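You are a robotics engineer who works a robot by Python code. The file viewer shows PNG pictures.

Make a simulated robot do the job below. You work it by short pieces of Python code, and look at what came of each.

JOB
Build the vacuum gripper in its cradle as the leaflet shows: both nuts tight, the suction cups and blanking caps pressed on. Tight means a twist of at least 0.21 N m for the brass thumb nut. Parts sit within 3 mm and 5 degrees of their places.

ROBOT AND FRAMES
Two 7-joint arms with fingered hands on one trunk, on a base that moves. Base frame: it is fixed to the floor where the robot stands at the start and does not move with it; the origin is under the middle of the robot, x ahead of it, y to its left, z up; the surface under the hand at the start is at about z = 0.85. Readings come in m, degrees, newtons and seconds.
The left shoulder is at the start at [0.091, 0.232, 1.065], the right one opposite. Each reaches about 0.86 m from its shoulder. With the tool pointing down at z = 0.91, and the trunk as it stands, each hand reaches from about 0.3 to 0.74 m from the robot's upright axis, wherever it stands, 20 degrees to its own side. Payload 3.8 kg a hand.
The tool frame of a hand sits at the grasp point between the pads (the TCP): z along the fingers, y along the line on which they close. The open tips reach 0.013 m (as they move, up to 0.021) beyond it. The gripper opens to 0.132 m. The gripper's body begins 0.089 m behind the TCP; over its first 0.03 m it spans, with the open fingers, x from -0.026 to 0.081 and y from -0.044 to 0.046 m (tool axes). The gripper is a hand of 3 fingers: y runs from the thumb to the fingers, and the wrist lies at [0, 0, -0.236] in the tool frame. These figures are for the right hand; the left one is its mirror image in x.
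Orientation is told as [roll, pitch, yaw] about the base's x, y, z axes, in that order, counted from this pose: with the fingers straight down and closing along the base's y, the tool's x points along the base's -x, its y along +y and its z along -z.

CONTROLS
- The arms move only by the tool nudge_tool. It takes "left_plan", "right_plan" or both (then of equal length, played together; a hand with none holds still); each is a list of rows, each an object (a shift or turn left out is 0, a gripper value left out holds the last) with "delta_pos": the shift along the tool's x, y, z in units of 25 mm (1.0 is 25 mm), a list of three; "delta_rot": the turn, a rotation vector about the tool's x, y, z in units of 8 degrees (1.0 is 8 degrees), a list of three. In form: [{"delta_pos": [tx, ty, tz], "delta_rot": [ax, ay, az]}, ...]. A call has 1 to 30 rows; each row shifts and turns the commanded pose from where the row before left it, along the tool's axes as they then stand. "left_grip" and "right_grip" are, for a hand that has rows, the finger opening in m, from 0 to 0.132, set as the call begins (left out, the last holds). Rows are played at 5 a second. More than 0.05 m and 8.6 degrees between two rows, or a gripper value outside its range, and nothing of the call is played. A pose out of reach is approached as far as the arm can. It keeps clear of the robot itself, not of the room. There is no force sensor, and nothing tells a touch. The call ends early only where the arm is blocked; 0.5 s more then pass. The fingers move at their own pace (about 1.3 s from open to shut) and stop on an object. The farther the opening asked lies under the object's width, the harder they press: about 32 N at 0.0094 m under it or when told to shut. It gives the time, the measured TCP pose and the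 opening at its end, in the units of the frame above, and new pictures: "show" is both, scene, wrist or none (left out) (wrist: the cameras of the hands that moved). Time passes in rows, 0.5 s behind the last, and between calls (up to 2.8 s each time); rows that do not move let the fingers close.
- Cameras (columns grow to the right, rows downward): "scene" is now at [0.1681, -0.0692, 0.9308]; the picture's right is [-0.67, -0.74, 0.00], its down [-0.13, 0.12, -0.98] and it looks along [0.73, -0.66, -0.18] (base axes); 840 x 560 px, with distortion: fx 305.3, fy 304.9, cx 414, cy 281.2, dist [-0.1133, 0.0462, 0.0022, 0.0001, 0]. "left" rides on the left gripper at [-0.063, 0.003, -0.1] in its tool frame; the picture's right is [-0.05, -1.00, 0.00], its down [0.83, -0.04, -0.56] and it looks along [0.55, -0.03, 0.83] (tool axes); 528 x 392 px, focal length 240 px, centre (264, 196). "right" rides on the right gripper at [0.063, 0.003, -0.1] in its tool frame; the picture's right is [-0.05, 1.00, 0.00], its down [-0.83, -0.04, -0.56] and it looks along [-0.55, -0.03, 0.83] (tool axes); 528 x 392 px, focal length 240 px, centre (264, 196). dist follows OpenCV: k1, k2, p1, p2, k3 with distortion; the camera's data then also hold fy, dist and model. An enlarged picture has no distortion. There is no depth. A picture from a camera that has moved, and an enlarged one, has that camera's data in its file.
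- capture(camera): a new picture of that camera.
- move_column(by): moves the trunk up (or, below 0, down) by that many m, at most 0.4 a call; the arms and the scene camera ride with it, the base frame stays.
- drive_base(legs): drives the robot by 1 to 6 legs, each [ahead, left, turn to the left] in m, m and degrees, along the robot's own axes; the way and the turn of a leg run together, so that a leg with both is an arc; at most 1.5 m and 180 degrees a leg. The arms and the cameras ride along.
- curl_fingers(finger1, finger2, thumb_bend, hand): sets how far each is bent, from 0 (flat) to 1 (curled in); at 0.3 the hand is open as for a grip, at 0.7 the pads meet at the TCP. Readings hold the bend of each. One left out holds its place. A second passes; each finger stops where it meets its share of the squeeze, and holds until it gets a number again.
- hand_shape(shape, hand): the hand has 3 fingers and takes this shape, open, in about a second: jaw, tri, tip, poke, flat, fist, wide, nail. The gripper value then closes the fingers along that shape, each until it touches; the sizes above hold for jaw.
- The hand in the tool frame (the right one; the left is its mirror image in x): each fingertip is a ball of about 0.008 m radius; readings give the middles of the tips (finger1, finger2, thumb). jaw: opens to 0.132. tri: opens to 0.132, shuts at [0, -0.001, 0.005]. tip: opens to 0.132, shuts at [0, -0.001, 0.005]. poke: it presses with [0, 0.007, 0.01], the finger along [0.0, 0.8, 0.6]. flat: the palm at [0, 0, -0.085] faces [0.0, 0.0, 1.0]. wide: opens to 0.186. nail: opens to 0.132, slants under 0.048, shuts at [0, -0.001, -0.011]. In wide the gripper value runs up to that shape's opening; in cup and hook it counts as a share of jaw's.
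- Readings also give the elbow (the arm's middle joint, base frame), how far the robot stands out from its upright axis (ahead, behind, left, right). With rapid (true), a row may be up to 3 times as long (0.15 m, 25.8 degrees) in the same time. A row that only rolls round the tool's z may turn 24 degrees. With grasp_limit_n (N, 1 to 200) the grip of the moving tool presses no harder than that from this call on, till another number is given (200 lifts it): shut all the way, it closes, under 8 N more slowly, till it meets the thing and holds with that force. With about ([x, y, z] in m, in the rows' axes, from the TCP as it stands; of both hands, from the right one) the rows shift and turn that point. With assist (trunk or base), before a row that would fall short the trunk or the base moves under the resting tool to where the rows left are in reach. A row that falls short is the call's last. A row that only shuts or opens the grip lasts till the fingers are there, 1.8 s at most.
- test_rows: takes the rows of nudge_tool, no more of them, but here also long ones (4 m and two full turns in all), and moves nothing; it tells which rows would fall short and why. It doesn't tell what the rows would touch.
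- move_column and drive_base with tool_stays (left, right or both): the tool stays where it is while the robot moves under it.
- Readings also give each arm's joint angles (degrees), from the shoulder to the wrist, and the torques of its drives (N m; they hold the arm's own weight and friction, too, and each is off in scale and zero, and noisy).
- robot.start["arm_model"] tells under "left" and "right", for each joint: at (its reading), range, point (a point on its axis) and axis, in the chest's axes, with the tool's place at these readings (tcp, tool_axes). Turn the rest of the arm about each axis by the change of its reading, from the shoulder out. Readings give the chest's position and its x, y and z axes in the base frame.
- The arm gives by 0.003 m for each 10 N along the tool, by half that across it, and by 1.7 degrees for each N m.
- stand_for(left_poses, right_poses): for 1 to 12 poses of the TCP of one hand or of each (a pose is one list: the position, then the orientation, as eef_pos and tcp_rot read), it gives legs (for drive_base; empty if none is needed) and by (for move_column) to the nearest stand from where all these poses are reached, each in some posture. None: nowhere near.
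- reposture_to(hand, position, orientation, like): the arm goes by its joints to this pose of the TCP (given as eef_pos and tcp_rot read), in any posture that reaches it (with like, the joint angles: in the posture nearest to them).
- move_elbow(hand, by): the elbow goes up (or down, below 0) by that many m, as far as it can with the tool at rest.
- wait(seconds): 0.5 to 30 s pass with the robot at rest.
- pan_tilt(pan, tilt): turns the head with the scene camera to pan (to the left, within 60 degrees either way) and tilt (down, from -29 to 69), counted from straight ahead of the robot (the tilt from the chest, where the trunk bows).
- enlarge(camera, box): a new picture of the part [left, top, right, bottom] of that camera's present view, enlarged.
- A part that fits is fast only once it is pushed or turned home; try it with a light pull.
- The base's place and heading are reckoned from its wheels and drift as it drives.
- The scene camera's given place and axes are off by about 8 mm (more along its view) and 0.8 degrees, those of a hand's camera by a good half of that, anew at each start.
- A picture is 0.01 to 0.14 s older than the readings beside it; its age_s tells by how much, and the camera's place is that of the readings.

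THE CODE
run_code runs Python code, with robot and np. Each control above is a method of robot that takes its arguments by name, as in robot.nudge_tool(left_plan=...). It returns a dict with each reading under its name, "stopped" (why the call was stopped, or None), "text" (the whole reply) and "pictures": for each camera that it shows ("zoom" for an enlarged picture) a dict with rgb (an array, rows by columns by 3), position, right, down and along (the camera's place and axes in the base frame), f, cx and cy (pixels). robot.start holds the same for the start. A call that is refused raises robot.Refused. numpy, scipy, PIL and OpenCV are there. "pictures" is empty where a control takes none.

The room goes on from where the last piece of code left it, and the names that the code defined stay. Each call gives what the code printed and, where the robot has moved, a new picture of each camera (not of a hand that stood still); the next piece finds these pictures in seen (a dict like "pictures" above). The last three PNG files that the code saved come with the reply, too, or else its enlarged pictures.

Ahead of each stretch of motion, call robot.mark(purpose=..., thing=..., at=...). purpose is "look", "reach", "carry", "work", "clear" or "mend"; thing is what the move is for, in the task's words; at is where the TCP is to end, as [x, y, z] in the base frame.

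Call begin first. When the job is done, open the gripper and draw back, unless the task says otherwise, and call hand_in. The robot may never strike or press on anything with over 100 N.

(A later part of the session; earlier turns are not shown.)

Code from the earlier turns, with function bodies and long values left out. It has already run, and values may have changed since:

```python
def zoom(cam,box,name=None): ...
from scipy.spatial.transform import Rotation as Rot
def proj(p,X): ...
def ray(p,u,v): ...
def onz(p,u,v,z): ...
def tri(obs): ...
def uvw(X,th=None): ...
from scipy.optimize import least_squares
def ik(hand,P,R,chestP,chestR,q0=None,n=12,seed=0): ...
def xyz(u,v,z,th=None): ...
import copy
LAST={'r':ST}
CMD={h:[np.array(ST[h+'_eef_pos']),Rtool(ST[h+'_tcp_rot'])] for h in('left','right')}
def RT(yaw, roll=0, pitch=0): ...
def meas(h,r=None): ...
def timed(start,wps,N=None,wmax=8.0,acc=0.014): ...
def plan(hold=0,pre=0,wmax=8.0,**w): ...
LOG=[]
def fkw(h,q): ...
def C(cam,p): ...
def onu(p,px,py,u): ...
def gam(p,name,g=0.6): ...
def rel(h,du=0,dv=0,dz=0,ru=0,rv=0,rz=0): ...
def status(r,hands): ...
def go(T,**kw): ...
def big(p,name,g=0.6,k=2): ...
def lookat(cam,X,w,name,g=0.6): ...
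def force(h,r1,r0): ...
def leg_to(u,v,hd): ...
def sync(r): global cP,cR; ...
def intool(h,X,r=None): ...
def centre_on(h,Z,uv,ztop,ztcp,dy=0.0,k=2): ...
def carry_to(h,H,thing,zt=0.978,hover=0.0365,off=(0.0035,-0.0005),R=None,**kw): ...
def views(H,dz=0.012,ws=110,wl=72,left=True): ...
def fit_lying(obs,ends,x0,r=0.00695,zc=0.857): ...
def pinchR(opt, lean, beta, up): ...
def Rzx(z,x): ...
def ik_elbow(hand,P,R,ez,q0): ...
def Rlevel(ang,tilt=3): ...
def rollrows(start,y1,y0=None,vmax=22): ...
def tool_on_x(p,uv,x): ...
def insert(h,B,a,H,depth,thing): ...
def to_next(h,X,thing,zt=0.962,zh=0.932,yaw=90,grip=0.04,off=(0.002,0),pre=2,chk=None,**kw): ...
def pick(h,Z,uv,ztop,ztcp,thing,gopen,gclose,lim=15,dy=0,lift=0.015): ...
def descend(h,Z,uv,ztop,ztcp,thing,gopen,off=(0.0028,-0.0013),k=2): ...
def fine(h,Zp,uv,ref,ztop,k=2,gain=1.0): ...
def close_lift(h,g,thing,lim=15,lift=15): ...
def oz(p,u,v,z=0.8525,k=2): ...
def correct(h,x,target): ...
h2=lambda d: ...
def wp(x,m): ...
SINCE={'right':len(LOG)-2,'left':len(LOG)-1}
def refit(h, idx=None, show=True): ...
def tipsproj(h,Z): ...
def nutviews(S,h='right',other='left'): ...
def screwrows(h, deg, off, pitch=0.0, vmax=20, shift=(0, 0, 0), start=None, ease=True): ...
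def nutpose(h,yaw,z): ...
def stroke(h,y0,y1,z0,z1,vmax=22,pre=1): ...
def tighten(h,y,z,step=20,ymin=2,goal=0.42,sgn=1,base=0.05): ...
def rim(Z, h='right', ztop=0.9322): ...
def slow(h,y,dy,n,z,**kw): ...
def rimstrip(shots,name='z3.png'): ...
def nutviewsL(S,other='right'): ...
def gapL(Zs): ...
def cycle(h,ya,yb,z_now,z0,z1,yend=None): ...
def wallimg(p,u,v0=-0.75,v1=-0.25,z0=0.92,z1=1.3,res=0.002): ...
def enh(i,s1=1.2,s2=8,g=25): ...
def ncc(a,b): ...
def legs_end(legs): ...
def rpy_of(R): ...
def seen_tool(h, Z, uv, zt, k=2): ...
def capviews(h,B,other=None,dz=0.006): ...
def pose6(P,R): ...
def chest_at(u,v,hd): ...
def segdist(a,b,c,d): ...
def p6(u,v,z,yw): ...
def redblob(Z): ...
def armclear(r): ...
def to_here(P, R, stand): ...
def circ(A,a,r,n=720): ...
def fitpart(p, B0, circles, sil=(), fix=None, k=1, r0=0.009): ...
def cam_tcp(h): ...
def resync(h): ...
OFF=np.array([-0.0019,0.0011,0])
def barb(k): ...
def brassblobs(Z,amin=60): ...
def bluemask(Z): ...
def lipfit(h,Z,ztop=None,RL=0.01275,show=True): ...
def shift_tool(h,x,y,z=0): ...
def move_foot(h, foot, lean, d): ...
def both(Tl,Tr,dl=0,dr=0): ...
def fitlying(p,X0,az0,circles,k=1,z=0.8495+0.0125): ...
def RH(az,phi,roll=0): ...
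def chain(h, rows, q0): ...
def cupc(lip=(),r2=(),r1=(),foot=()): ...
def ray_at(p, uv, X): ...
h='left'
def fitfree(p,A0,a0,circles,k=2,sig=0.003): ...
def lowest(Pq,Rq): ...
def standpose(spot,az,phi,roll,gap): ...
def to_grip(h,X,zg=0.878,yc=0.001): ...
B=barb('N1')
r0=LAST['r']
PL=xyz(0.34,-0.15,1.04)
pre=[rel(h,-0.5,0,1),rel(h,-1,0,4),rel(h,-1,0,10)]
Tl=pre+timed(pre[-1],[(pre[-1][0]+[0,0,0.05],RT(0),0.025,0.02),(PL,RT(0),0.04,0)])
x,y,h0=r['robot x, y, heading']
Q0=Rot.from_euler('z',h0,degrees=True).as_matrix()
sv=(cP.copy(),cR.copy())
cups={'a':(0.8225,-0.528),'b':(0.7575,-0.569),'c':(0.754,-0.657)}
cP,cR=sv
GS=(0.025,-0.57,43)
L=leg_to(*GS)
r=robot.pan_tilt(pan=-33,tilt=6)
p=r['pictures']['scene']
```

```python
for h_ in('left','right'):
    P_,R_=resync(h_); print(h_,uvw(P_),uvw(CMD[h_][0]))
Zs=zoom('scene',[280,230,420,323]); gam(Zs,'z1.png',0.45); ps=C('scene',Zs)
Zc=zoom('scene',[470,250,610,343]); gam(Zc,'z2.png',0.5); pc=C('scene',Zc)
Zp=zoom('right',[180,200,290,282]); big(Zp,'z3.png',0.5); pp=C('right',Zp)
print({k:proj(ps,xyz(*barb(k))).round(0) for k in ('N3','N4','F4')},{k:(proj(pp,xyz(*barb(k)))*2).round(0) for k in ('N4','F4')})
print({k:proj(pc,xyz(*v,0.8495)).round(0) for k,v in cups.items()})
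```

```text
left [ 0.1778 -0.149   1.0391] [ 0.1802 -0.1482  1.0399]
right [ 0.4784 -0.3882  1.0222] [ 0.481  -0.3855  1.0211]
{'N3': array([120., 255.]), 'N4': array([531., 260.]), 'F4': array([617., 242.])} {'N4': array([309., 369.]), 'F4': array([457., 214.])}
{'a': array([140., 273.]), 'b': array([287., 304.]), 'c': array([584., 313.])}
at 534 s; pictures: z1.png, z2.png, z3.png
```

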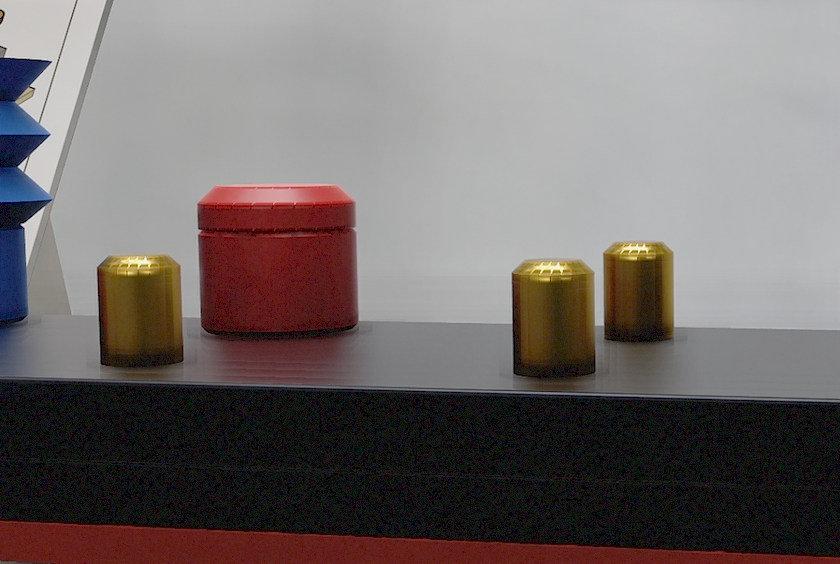

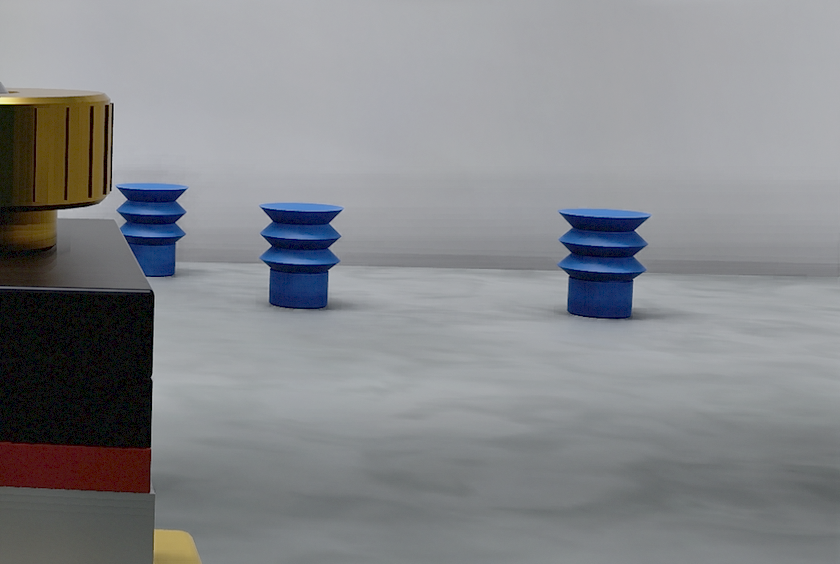

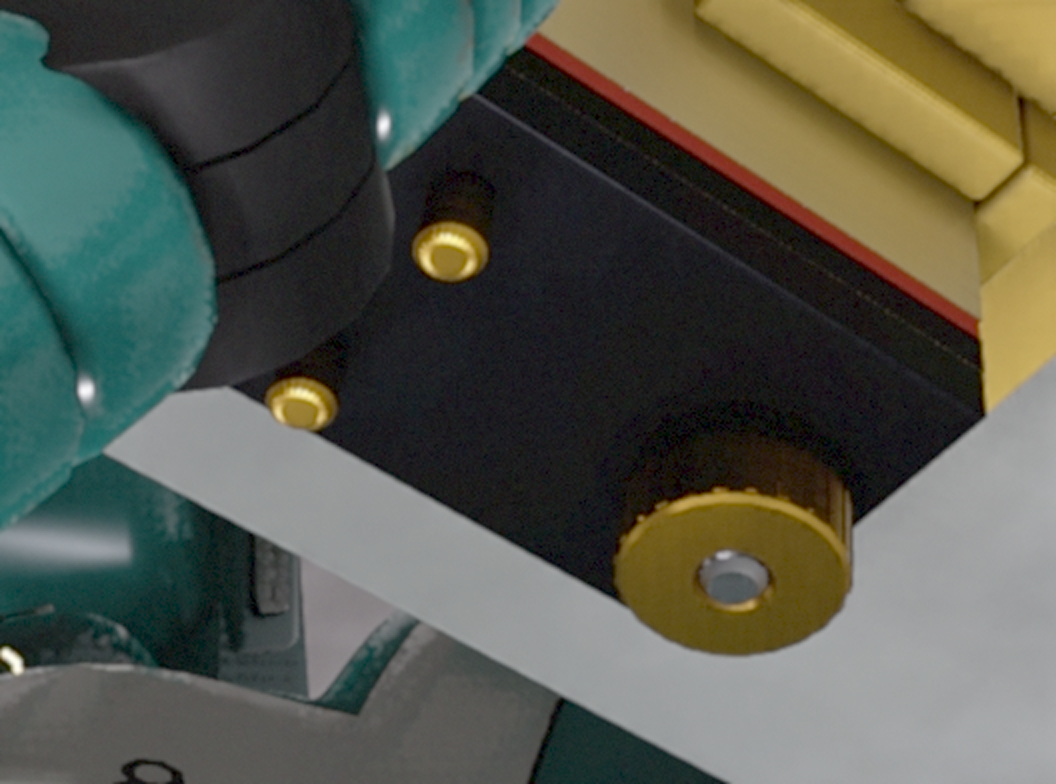

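```python
for k,uv,us in (('F4',(450,259),(638,243)),('N4',(301,410),(553,261))):
    X=uvw(onz(pp,uv[0]/2,uv[1]/2,0.9275)); Xt,res=tri([(pp,uv[0]/2,uv[1]/2),(ps,*us)]); print(k,X,((X-barb(k))*1000).round(1),uvw(Xt),res)
for k,us in (('a',(152,275)),('b',(298,306)),('c',(600,316))): print(k,onu(pc,*us,cups[k][0]-0.003))
h='right'
P_,R_=resync(h); CMD[h]=[(P_+CMD[h][0])/2,Rot.from_matrix(R_).as_matrix()]; SINCE[h]=len(LOG)
cR_=xyz(0.751,-0.661,0.882)
T=plan(right=[(xyz(0.68,-0.59,0.975),RT(190),0.04,0.05),(cR_+[0,0,0.028],RT(180),0.03,0)]); print(len(T[h]))
r=go(T,right_grip=0.036,grasp_limit_n=200)
ZR=zoom('right',[180,110,350,236]); big(ZR,'z1.png',0.6); XR=lipfit('right',ZR,0.882)
```

```text
F4 [ 0.3711 -0.4211  0.9275] [-5.8 -3.1  0. ] [ 0.3713 -0.4215  0.9277] [array([2. , 0.9]), array([-4.4,  0.6])]
N4 [ 0.3409 -0.4208  0.9275] [-6.  -2.8  0. ] [ 0.3413 -0.4214  0.9277] [array([3. , 0.9]), array([-7.6,  0.5])]
a [ 0.8195 -0.5319  0.8492]
b [ 0.7545 -0.5719  0.8494]
c [ 0.751  -0.6608  0.8493]
14
right t 536.8 uvz [ 0.7534 -0.6617  0.9096] rpy [   0.     0.1 -179.9] | meas-cmd mm [ 2.4 -0.7 -0.4] deg [ 0.   0.1 -0.1] gap 0.0367
   q [103.2, 106.9, -73.1, 80.0, -75.3, 92.0, -47.7] tq [6.81, 5.89, 5.5, -1.64, -0.12, 0.01, 0.08] 
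   tips [[0.0122, 0.0257, 0.0055], [-0.012, 0.0263, 0.005], [0.0, -0.0267, 0.004]] bend [0.59, 0.59, 0.58]
right lip at given z [ 0.756  -0.6611  0.882 ] radius 12.59 tool [ 2.6 -0.6 27.6] | by size [ 0.7553 -0.6611  0.8804] tool [ 1.8 -0.6 29.2] inl 1.00
at 537 s; pictures: scene, right, z1.png
```

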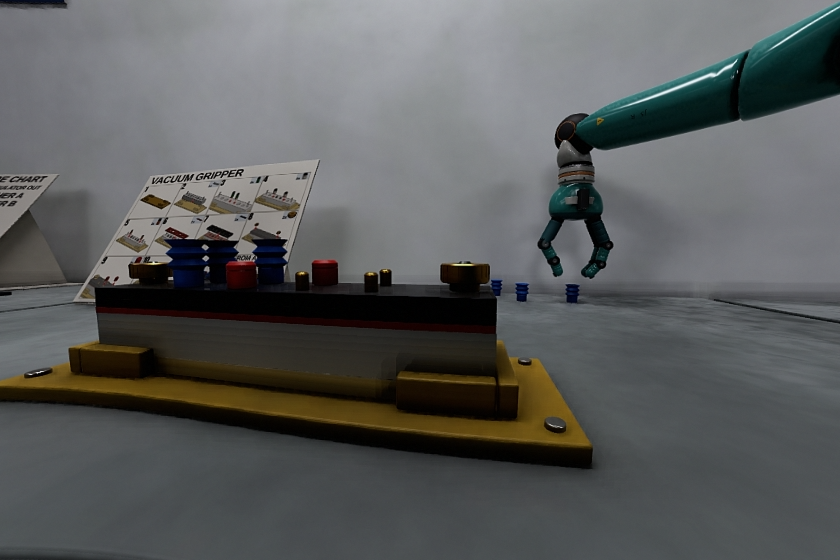

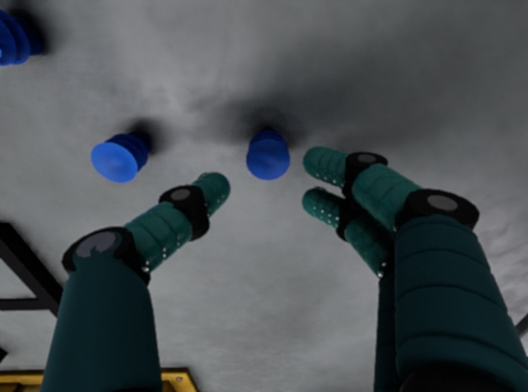

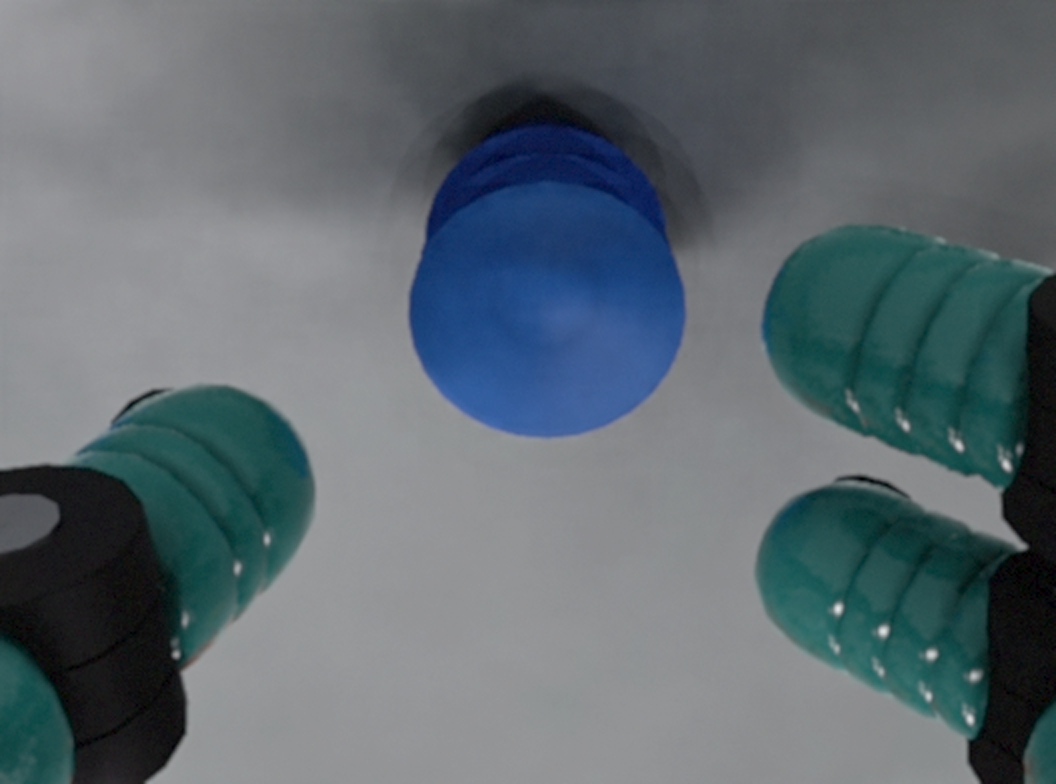

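```python
OFF=OFF+[-0.0058,-0.0031,0]
cups['a']=(0.8235,-0.532); cups['b']=(0.7585,-0.572)
Zb=zoom('right',[70,110,180,192]); Xb_=lipfit('right',Zb,0.882)
r=go(plan(right=to_grip('right',(XR[0]+XR[1])/2,zg=0.8728)))
ZR=zoom('right',[180,120,350,266]); big(ZR,'z1.png',0.6); XR=lipfit('right',ZR,0.882)
Zk=lookat('scene',np.array([0.755,-0.661,0.872]),70,'z2.png',0.45)
```

```text
right lip at given z [ 0.7587 -0.5721  0.882 ] radius 12.80 tool [  5.4 -89.7  27.6] | by size [ 0.7589 -0.5724  0.8825] tool [  5.6 -89.3  27.1] inl 0.75
right t 538.2 uvz [ 0.7547 -0.6592  0.8725] rpy [   0.     0.2 -179.9] | meas-cmd mm [ 1.4  0.2 -0.7] deg [ 0.   0.2 -0.1] gap 0.0367
   q [99.2, 106.3, -74.9, 81.1, -74.6, 86.0, -47.6] tq [7.33, 6.77, 5.79, -1.76, -0.07, 0.21, 0.06] 
   tips [[0.0122, 0.0257, 0.0055], [-0.012, 0.0263, 0.005], [0.0, -0.0267, 0.004]] bend [0.59, 0.59, 0.58]
right lip at given z [ 0.7558 -0.6615  0.882 ] radius 12.60 tool [ 1.1  2.4 -9.5] | by size [ 0.755  -0.6616  0.8809] tool [ 0.4  2.4 -8.4] inl 1.00
at 538 s; pictures: scene, right, z1.png, z2.png
```

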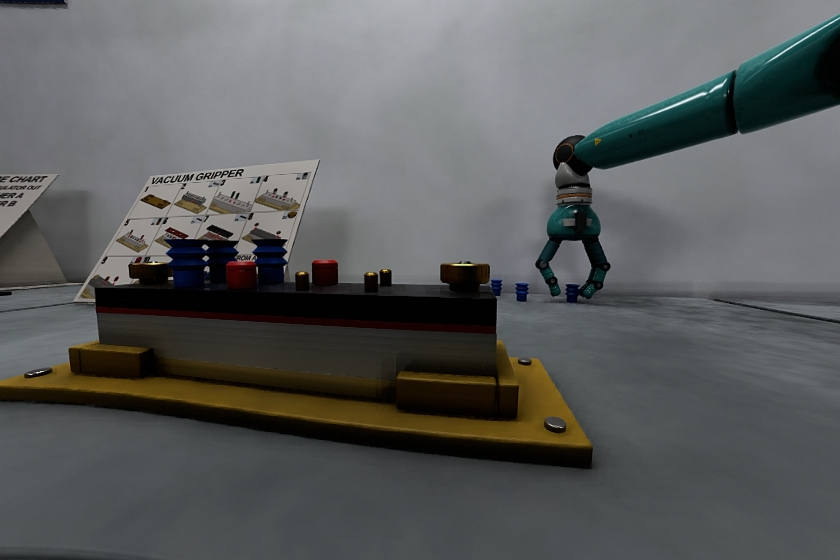

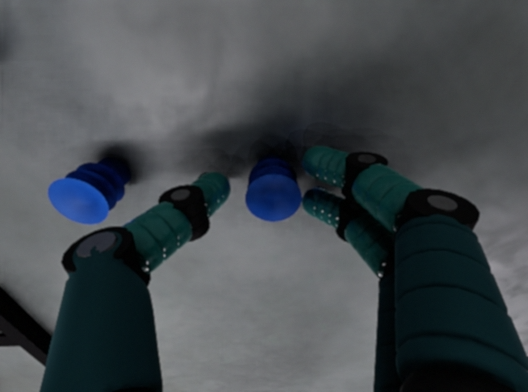

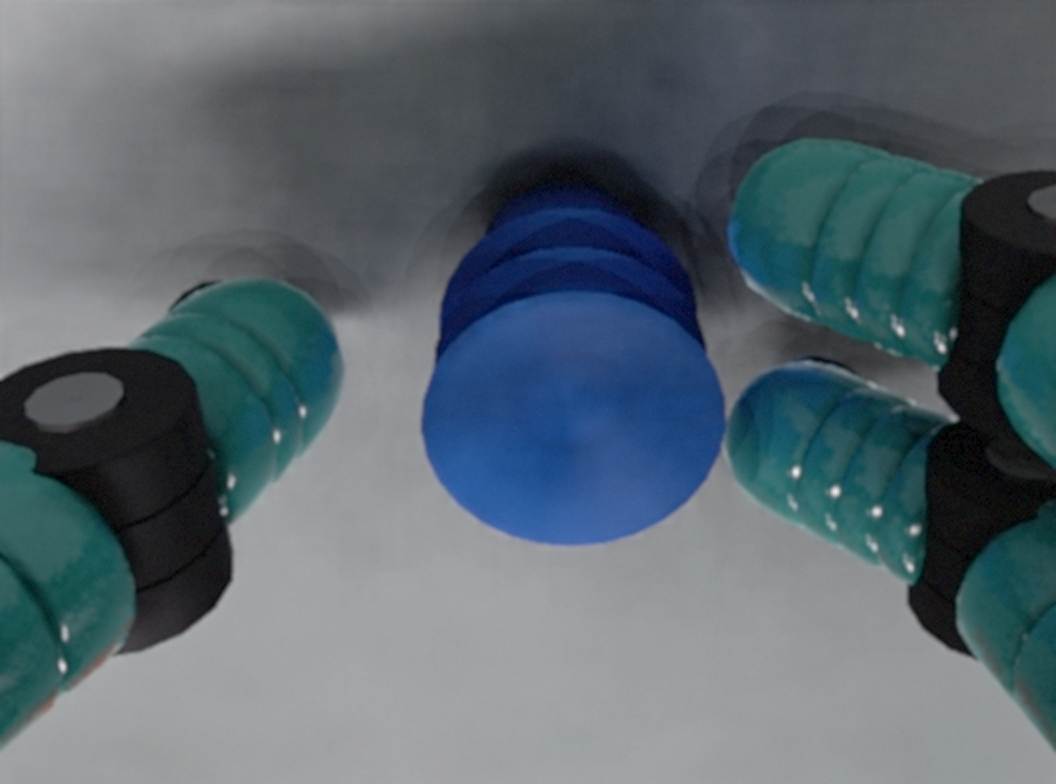

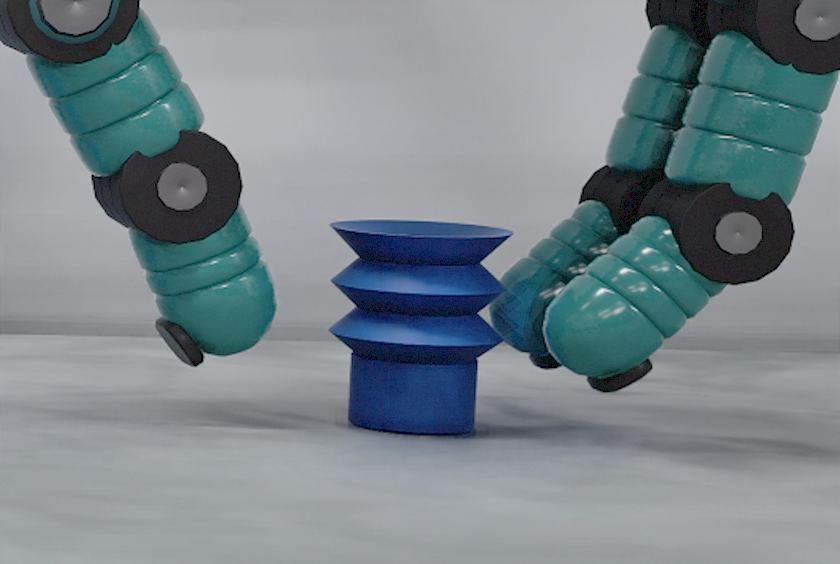

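```python
r=go({h:[shift_tool(h,0.7,1.2,0.3)]*4},right_grip=0.010,grasp_limit_n=10)
B=barb('N3'); robot.mark(purpose='carry',thing='fourth suction cup to near barb 3',at=(xyz(*B)+[0,0,0.013]).tolist())
r=go({h:[rel(h,dz=d_) for d_ in (3,10,21,34)]})
Zo=zoom('right',[212,145,332,234]); big(Zo,'z1.png',0.5); po=C('right',Zo)
Zk=lookat('scene',np.array([0.755,-0.661,0.90]),70,'z2.png',0.45)
```

```text
right t 539.4 uvz [ 0.7564 -0.6597  0.8735] rpy [   0.     0.2 -179.9] | meas-cmd mm [2.4 0.8 0.6] deg [ 0.   0.2 -0.1] gap 0.0196
   q [99.2, 106.4, -74.9, 81.0, -74.6, 86.0, -47.7] tq [7.33, 7.42, 5.72, -1.59, -0.03, 0.1, 0.04] 
   tips [[0.0126, 0.0164, 0.0051], [-0.0125, 0.016, 0.0048], [-0.0002, -0.0169, 0.0029]] bend [0.65, 0.65, 0.64]
right t 540.6 uvz [ 0.7554 -0.6608  0.9071] rpy [  0.    0.2 180. ] | meas-cmd mm [ 1.4 -0.3  0.2] deg [-0.   0.2  0. ] gap 0.0196
   q [101.7, 106.5, -71.8, 79.3, -75.5, 91.8, -48.0] tq [7.51, 6.2, 5.69, -1.61, -0.05, 0.19, 0.01] 
   tips [[0.0126, 0.0164, 0.0051], [-0.0125, 0.016, 0.0048], [-0.0002, -0.0169, 0.0029]] bend [0.65, 0.65, 0.64]
at 541 s; pictures: scene, right, z1.png, z2.png
```

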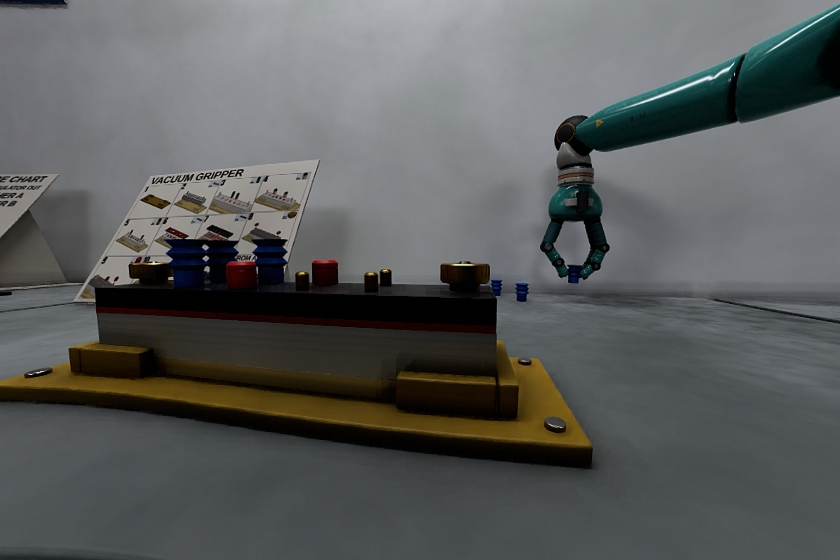

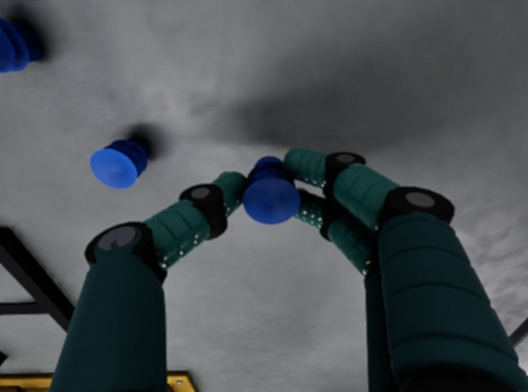

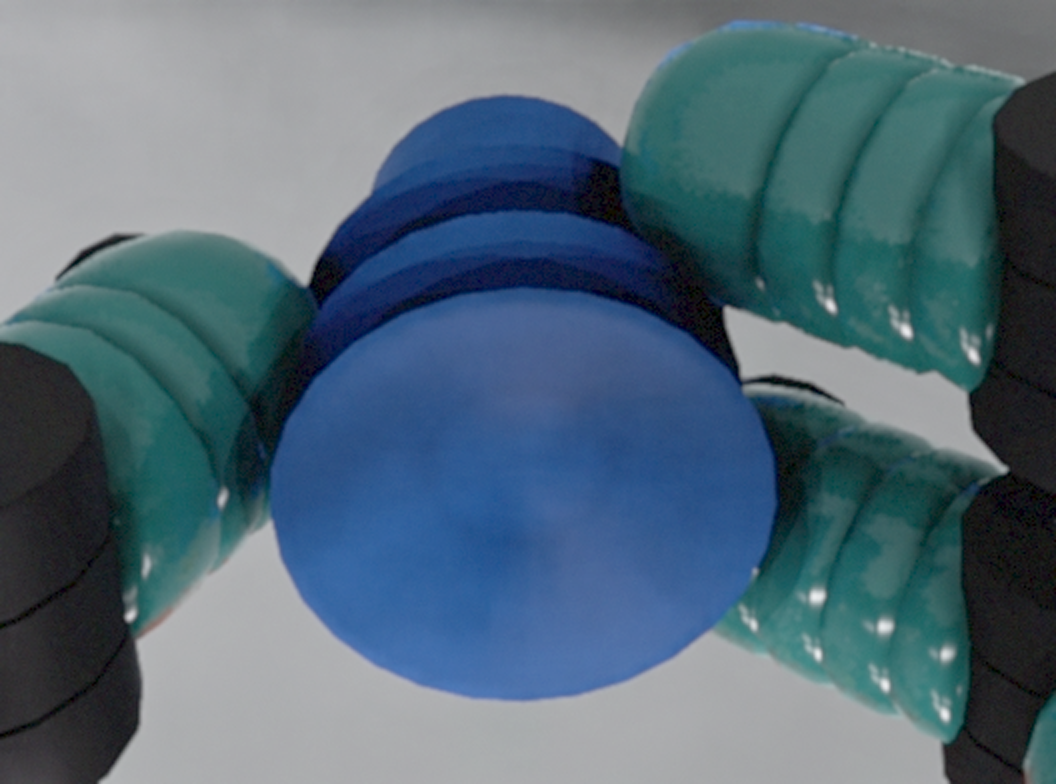

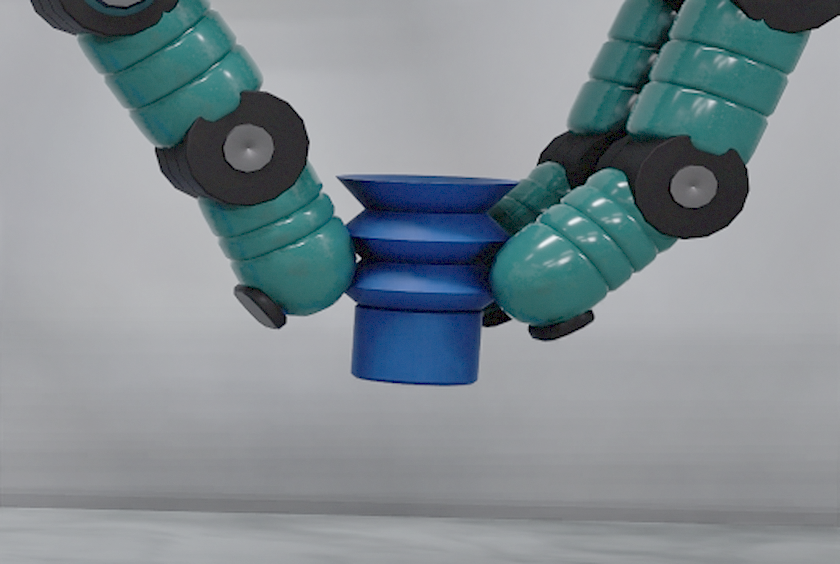

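```python
P,R=meas(h)
A_,a_=fitfree(po,P+R@[0,0.001,0.0235],np.array([0,0,1.]),cupc([(272,490),(777,497),(520,286),(525,700),(350,331),(690,338),(370,661),(700,646)],[(520,209),(400,239),(340,288),(620,226)],[(510,143),(400,175),(330,240)],[(510,95),(440,113),(385,160),(580,116),(615,152)]))
ft=R.T@(A_-P); at=R.T@a_; print('foot tool',(ft*1000).round(1),'lean u,v',np.degrees(uvw(a_)[:2]).round(1))
refit(h)
Rq=RT(180); Pq=xyz(*B)+[0,0,0.010]-Rq@ft
T=plan(right=[(xyz(0.64,-0.58,0.99),Rq,0.038,0.06),(Pq+[0,0,0.033],Rq,0.038,0.02),(Pq,Rq,0.010,0)]); print(len(T[h]))
r=go(T)
def hoverviews(B):
    Zs=lookat('scene',B+[0,0,0.019],190,'z1.png',0.45); Zo=zoom('right',[212,138,332,227]); big(Zo,'z2.png',0.5); Zp=zoom('right',[100,70,440,270]); big(Zp,'z3.png',0.45)
    return C('scene',Zs),C('right',Zo),C('right',Zp)
ps,po,pp=hoverviews(B)
```

```text
rms 3.27
foot tool [-0.2  0.8 21.7] lean u,v [ 1.  -0.9]
refit right [ 1.8  0.1 -0.1] [ 0.01 -0.18  0.06] rms 0.66
19
right t 544.8 uvz [ 0.3417 -0.3752  0.9589] rpy [  0.1   0.2 180. ] | meas-cmd mm [ 0.4  1.1 -0.3] deg [-0.1  0.2  0. ] gap 0.0196
   q [129.1, 61.1, -65.3, 125.1, -65.4, 96.0, 49.0] tq [12.0, 2.27, 4.94, -2.16, -0.06, 0.06, 0.02] 
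   tips [[0.0126, 0.0164, 0.0051], [-0.0125, 0.016, 0.0048], [-0.0002, -0.0169, 0.0029]] bend [0.66, 0.65, 0.64]
at 545 s; pictures: scene, right, z1.png, z2.png, z3.png
```

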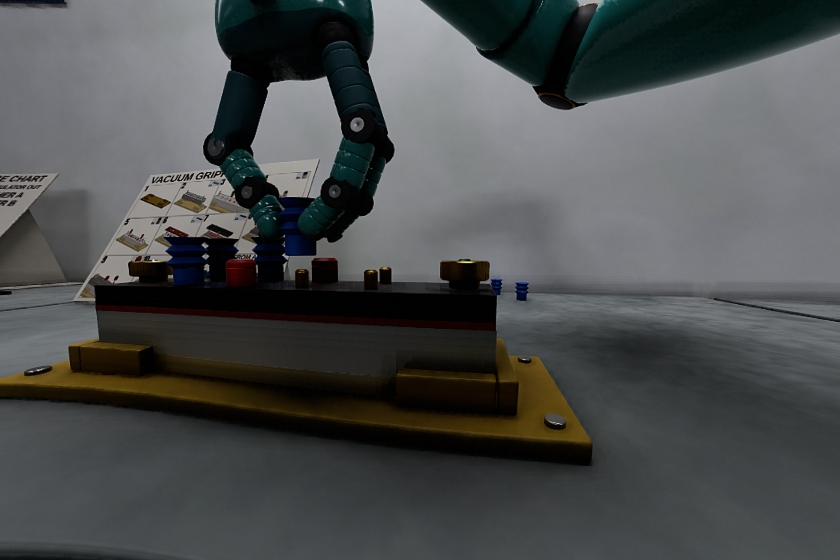

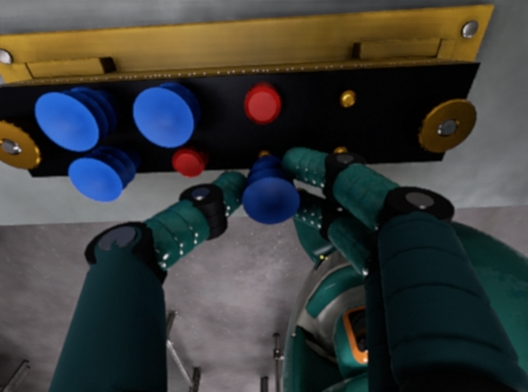

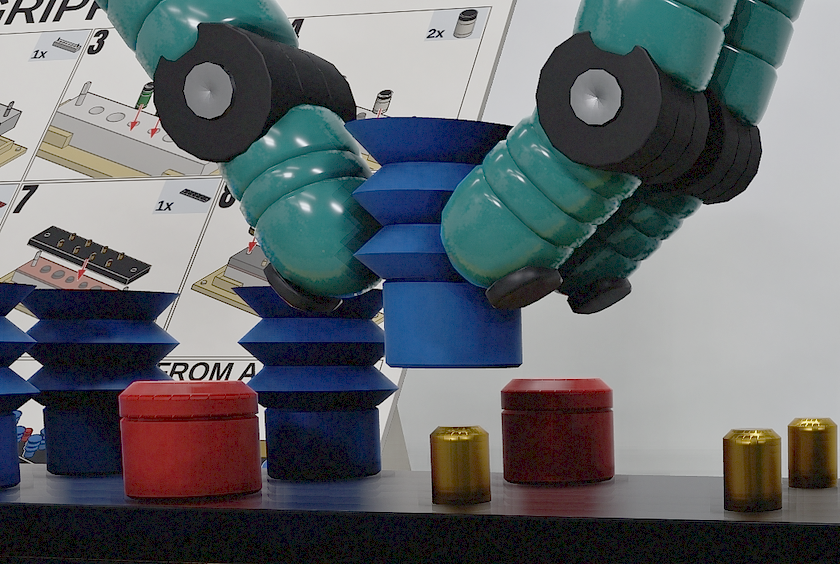

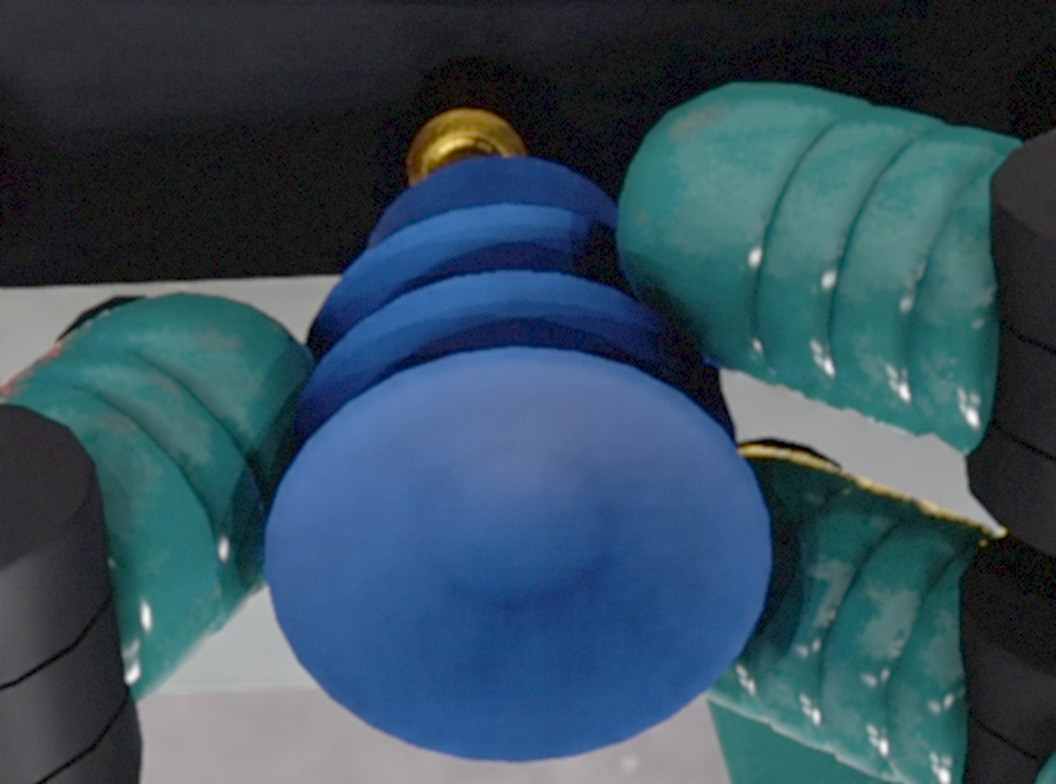

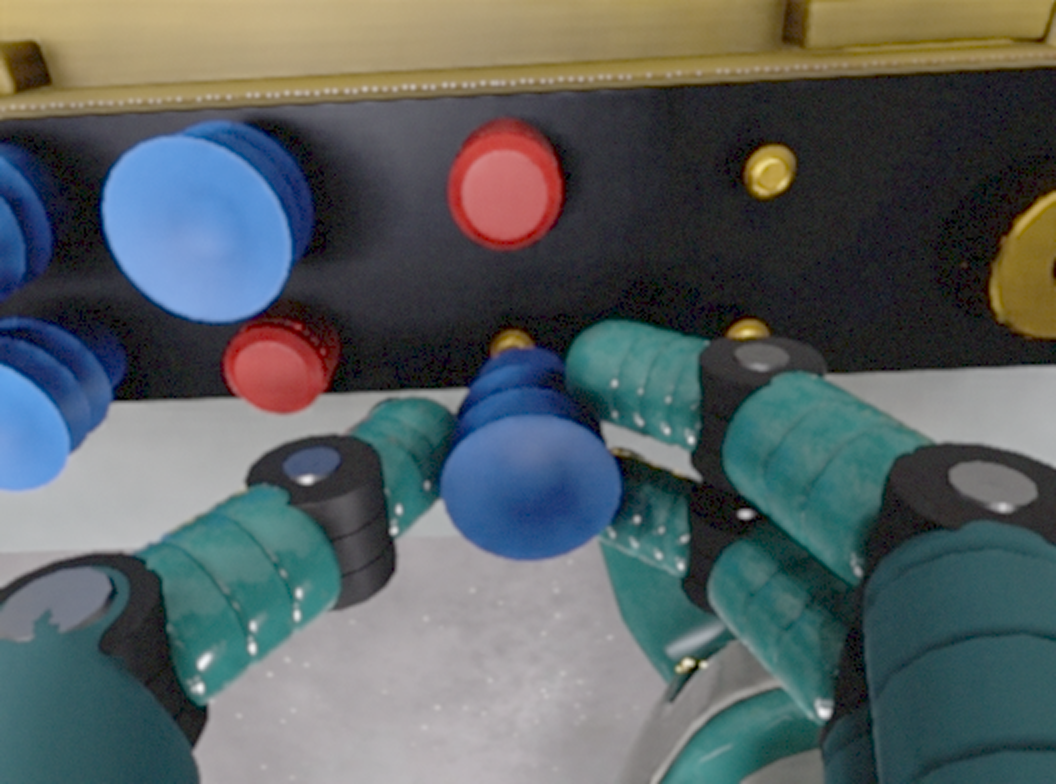

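```python
def footring(po,pts,z,rad=0.0088):
    A=np.array([onz(po,a/2,b/2,z) for a,b in pts])
    o=least_squares(lambda x:(np.linalg.norm(A[:,:2]-x,axis=1)-rad)*1000,A[:,:2].mean(0)+(po['position'][:2]-A[:,:2].mean(0))/np.linalg.norm(po['position'][:2]-A[:,:2].mean(0))*(-rad*0.7),x_scale=1e-3); return np.r_[o.x,z],np.abs(o.fun).max()
def offsets(po,ps,footpts,barbpts,sfoot,sbarb):
    Xb,e2=footring(po,barbpts,0.9263,0.004)
    zf=0.9275+(ray_at(ps,sfoot,Xb)[2]-ray_at(ps,sbarb,Xb)[2]); Xf,e1=footring(po,footpts,zf+0.0003)
    d=uvw(Xb-Xf)[:2]*1000
    dr=ray(ps,*sbarb); n=np.array([-dr[1],dr[0],0]); n/=np.linalg.norm(n); lat=(ray_at(ps,sbarb,Xb)-ray_at(ps,sfoot,Xb))@n*1000; nb=uvw(n)[:2]
    print('gap %.1f'%((zf-0.9275)*1000),'hand cam d',d.round(1),'fit err %.2f %.2f'%(e1,e2),'| along',nb.round(2),'scene %.1f hand %.1f'%(lat,d@nb),'barb',uvw(Xb))
    return d+nb*(lat-d@nb)*0.7,zf,Xf
d,zf,Xf=offsets(po,ps,[(505,156),(440,172),(385,215),(370,245),(570,172),(610,208)],[(467,108),(420,130),(407,168),(510,126),(525,150)],(453.5,366),(460,427)); print(d)
```

```text
gap 8.8 hand cam d [3.9 2. ] fit err 0.14 0.03 | along [-0.51  0.86] scene -0.6 hand -0.3 barb [ 0.3452 -0.3754  0.9263]
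[3.984  1.8261]
at 545 s; pictures: none, as the robot has not moved
```

```python
robot.mark(purpose='work',thing='press fourth suction cup onto near barb 3',at=(CMD[h][0]-[0,0,0.02]).tolist())
def insert(d,gap,depth=6):
    zs=[2,4.5,gap-1.5,gap+1.5,gap+depth-1.5,gap+depth]; fs=[0.55,1,1,1,1,1]
    return go({h:[rel(h,d[0]*f,d[1]*f,-z) for f,z in zip(fs,zs)]})
r0=LAST['r']; r=insert(d,8.8); print(force(h,r,r0))
Zs=lookat('scene',B+[0,0,0.014],190,'z1.png',0.45); Zo=zoom('right',[212,138,332,227]); big(Zo,'z2.png',0.5)
```

```text
right t 546.5 uvz [ 0.3458 -0.3742  0.9448] rpy [  0.1   0.1 180. ] | meas-cmd mm [0.5 0.2 0.4] deg [-0.1  0.1  0. ] gap 0.0156
   q [127.4, 61.2, -66.0, 125.7, -67.5, 95.0, 48.6] tq [12.45, 2.44, 5.14, -2.11, -0.02, 0.16, 0.04] 
   tips [[0.0124, 0.0121, 0.0032], [-0.0124, 0.0114, 0.0044], [0.0005, -0.0147, 0.0025]] bend [0.68, 0.68, 0.65]
[ 0.2 -0.5  1.1]
at 546 s; pictures: scene, right, z1.png, z2.png
```

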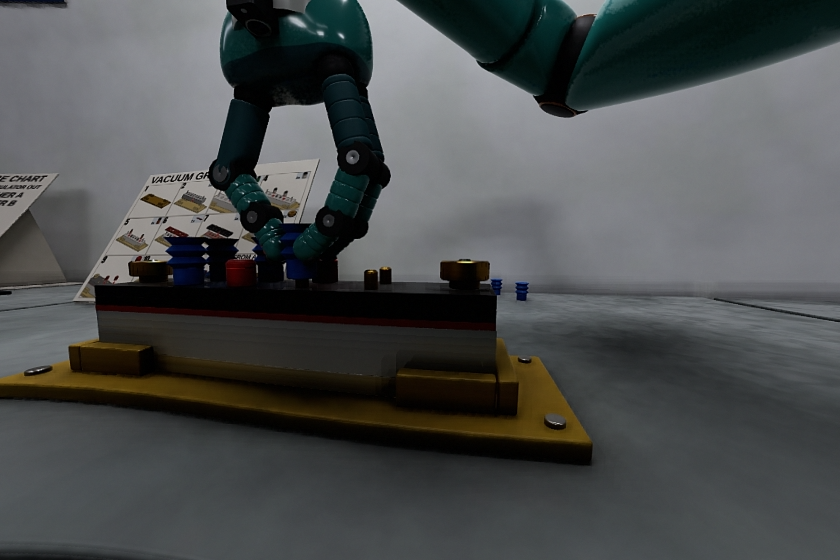

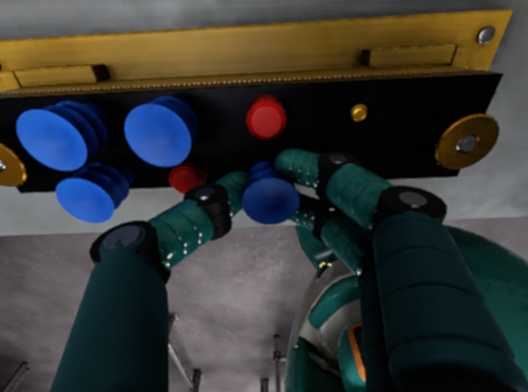

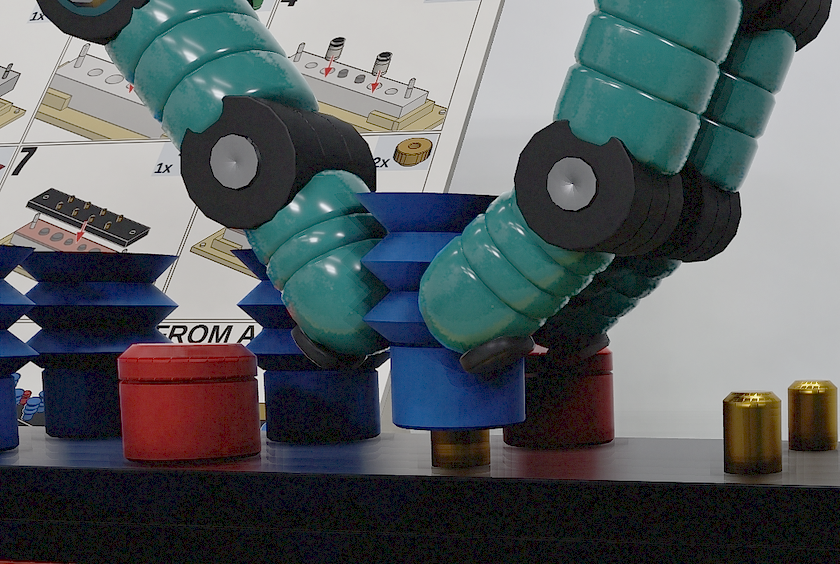

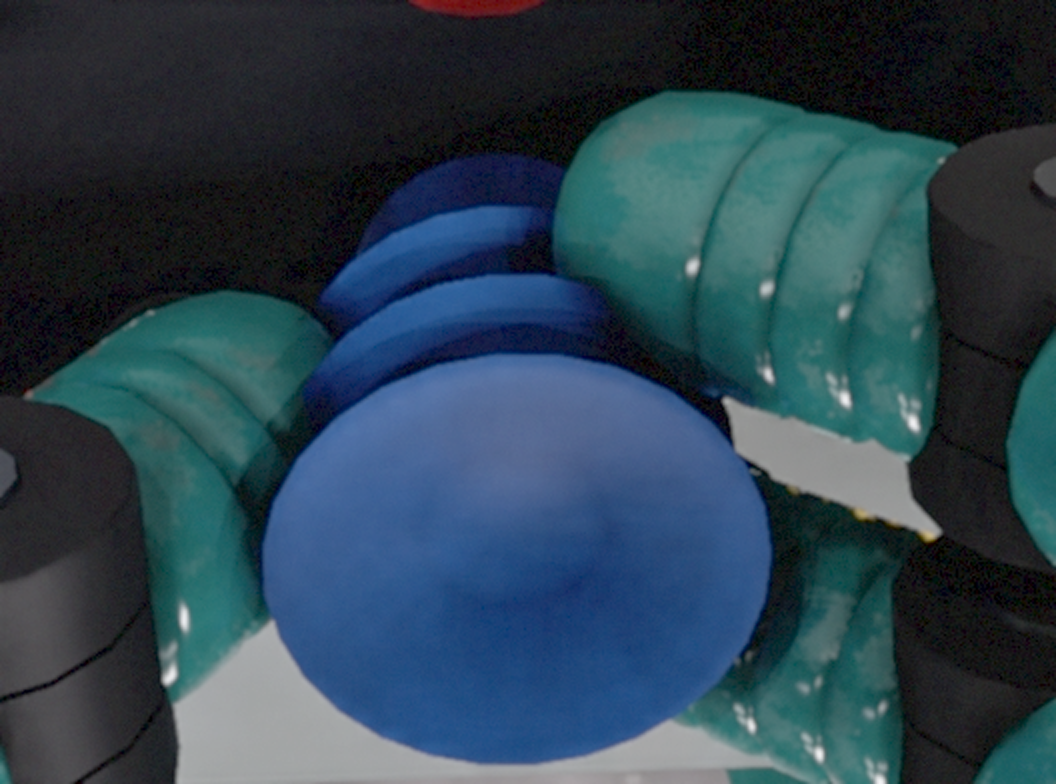

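```python
def press(total,grip=0.005,lim=14,du=0,dv=0):
    zs=np.array([0.2,0.45,0.65,0.83,1,1])*total
    return go({h:[rel(h,du,dv,-z) for z in zs]},**{h+'_grip':grip},grasp_limit_n=lim)
r=press(10.5); print(force(h,r,r0))
Zs=lookat('scene',B+[0,0,0.014],190,'z1.png',0.45); Zo=zoom('right',[212,138,332,227]); big(Zo,'z2.png',0.5)
```

```text
right t 547.8 uvz [ 0.3456 -0.3729  0.9389] rpy [ -0.2   0.1 179.9] | meas-cmd mm [0.4 1.6 5. ] deg [0.2 0.1 0.1] gap 0.0115
   q [126.6, 61.1, -66.3, 126.2, -68.7, 94.5, 48.8] tq [8.9, 2.13, 2.21, -0.47, 0.4, 0.24, 0.06] 
   tips [[0.0124, 0.0112, 0.0039], [-0.013, 0.0114, 0.0036], [0.0, -0.0127, 0.0025]] bend [0.68, 0.69, 0.67]
[-0.5 -2.1 -9.4]
at 548 s; pictures: scene, right, z1.png, z2.png
```

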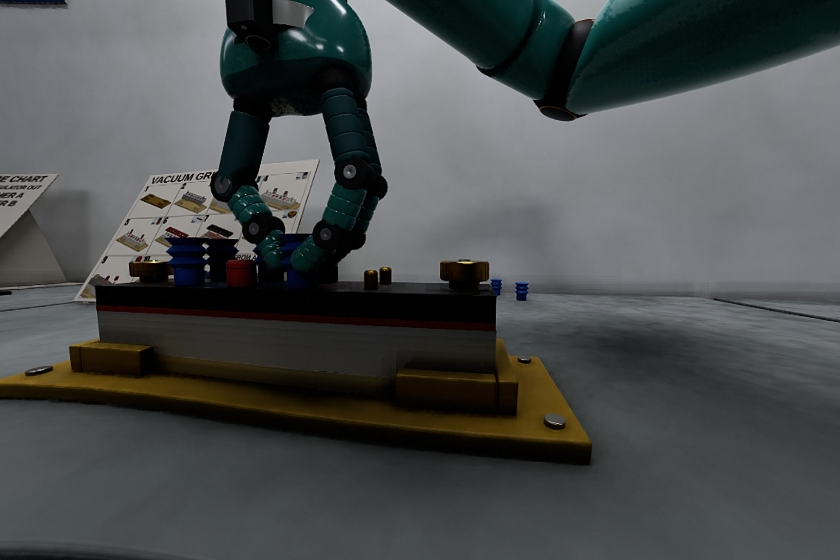

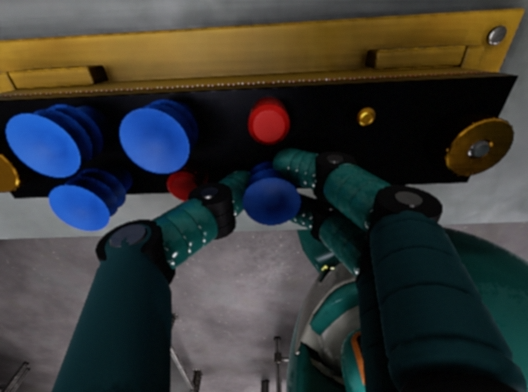

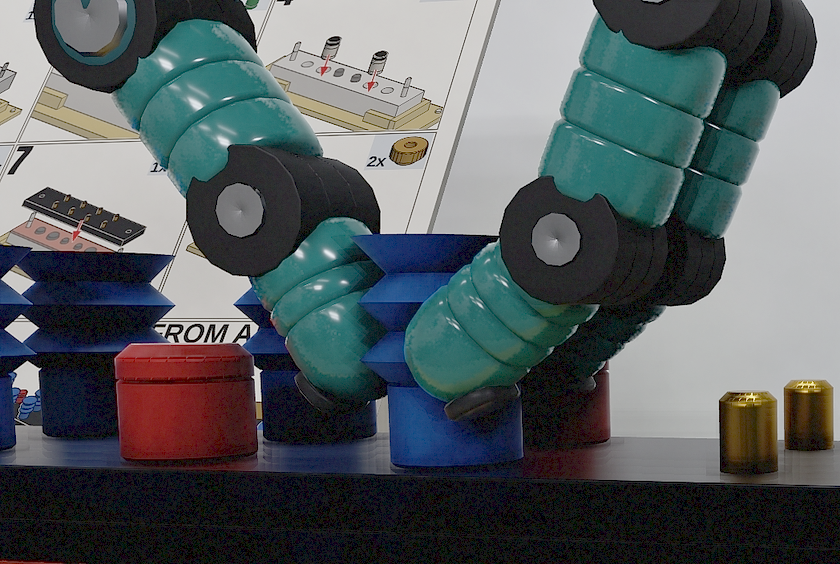

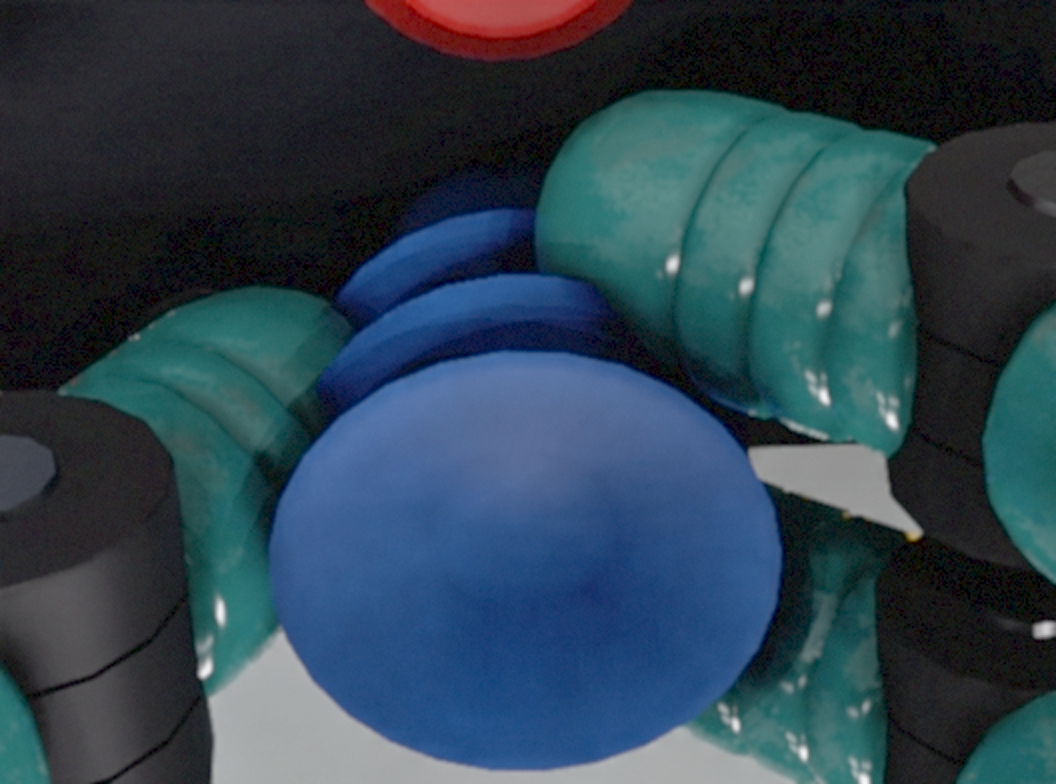

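```python
Za=lookat('scene',B+[0,0.012,-0.004],140,'z1.png',0.45)
robot.mark(purpose='work',thing='light pull on the fourth suction cup',at=(CMD[h][0]+[0,0,0.007]).tolist())
r=go({h:[rel(h,0,0,d_) for d_ in (3,5.5,7)]}); print(force(h,r,r0))
Zs=lookat('scene',B+[0,0.012,-0.004],140,'z2.png',0.45)
```

```text
right t 548.7 uvz [ 0.3461 -0.373   0.9404] rpy [  0.1   0.1 180. ] | meas-cmd mm [ 0.8  1.5 -0.5] deg [-0.1  0.1  0. ] gap 0.0105
   q [126.8, 61.1, -66.2, 126.0, -68.2, 94.7, 48.7] tq [13.11, 3.64, 5.68, -1.92, 0.37, 0.74, 0.02] 
   tips [[0.0124, 0.0112, 0.0039], [-0.013, 0.0114, 0.0036], [-0.0004, -0.0131, 0.0044]] bend [0.68, 0.69, 0.67]
[ 1.  -3.4  4.8]
at 549 s; pictures: scene, z1.png, z2.png
```

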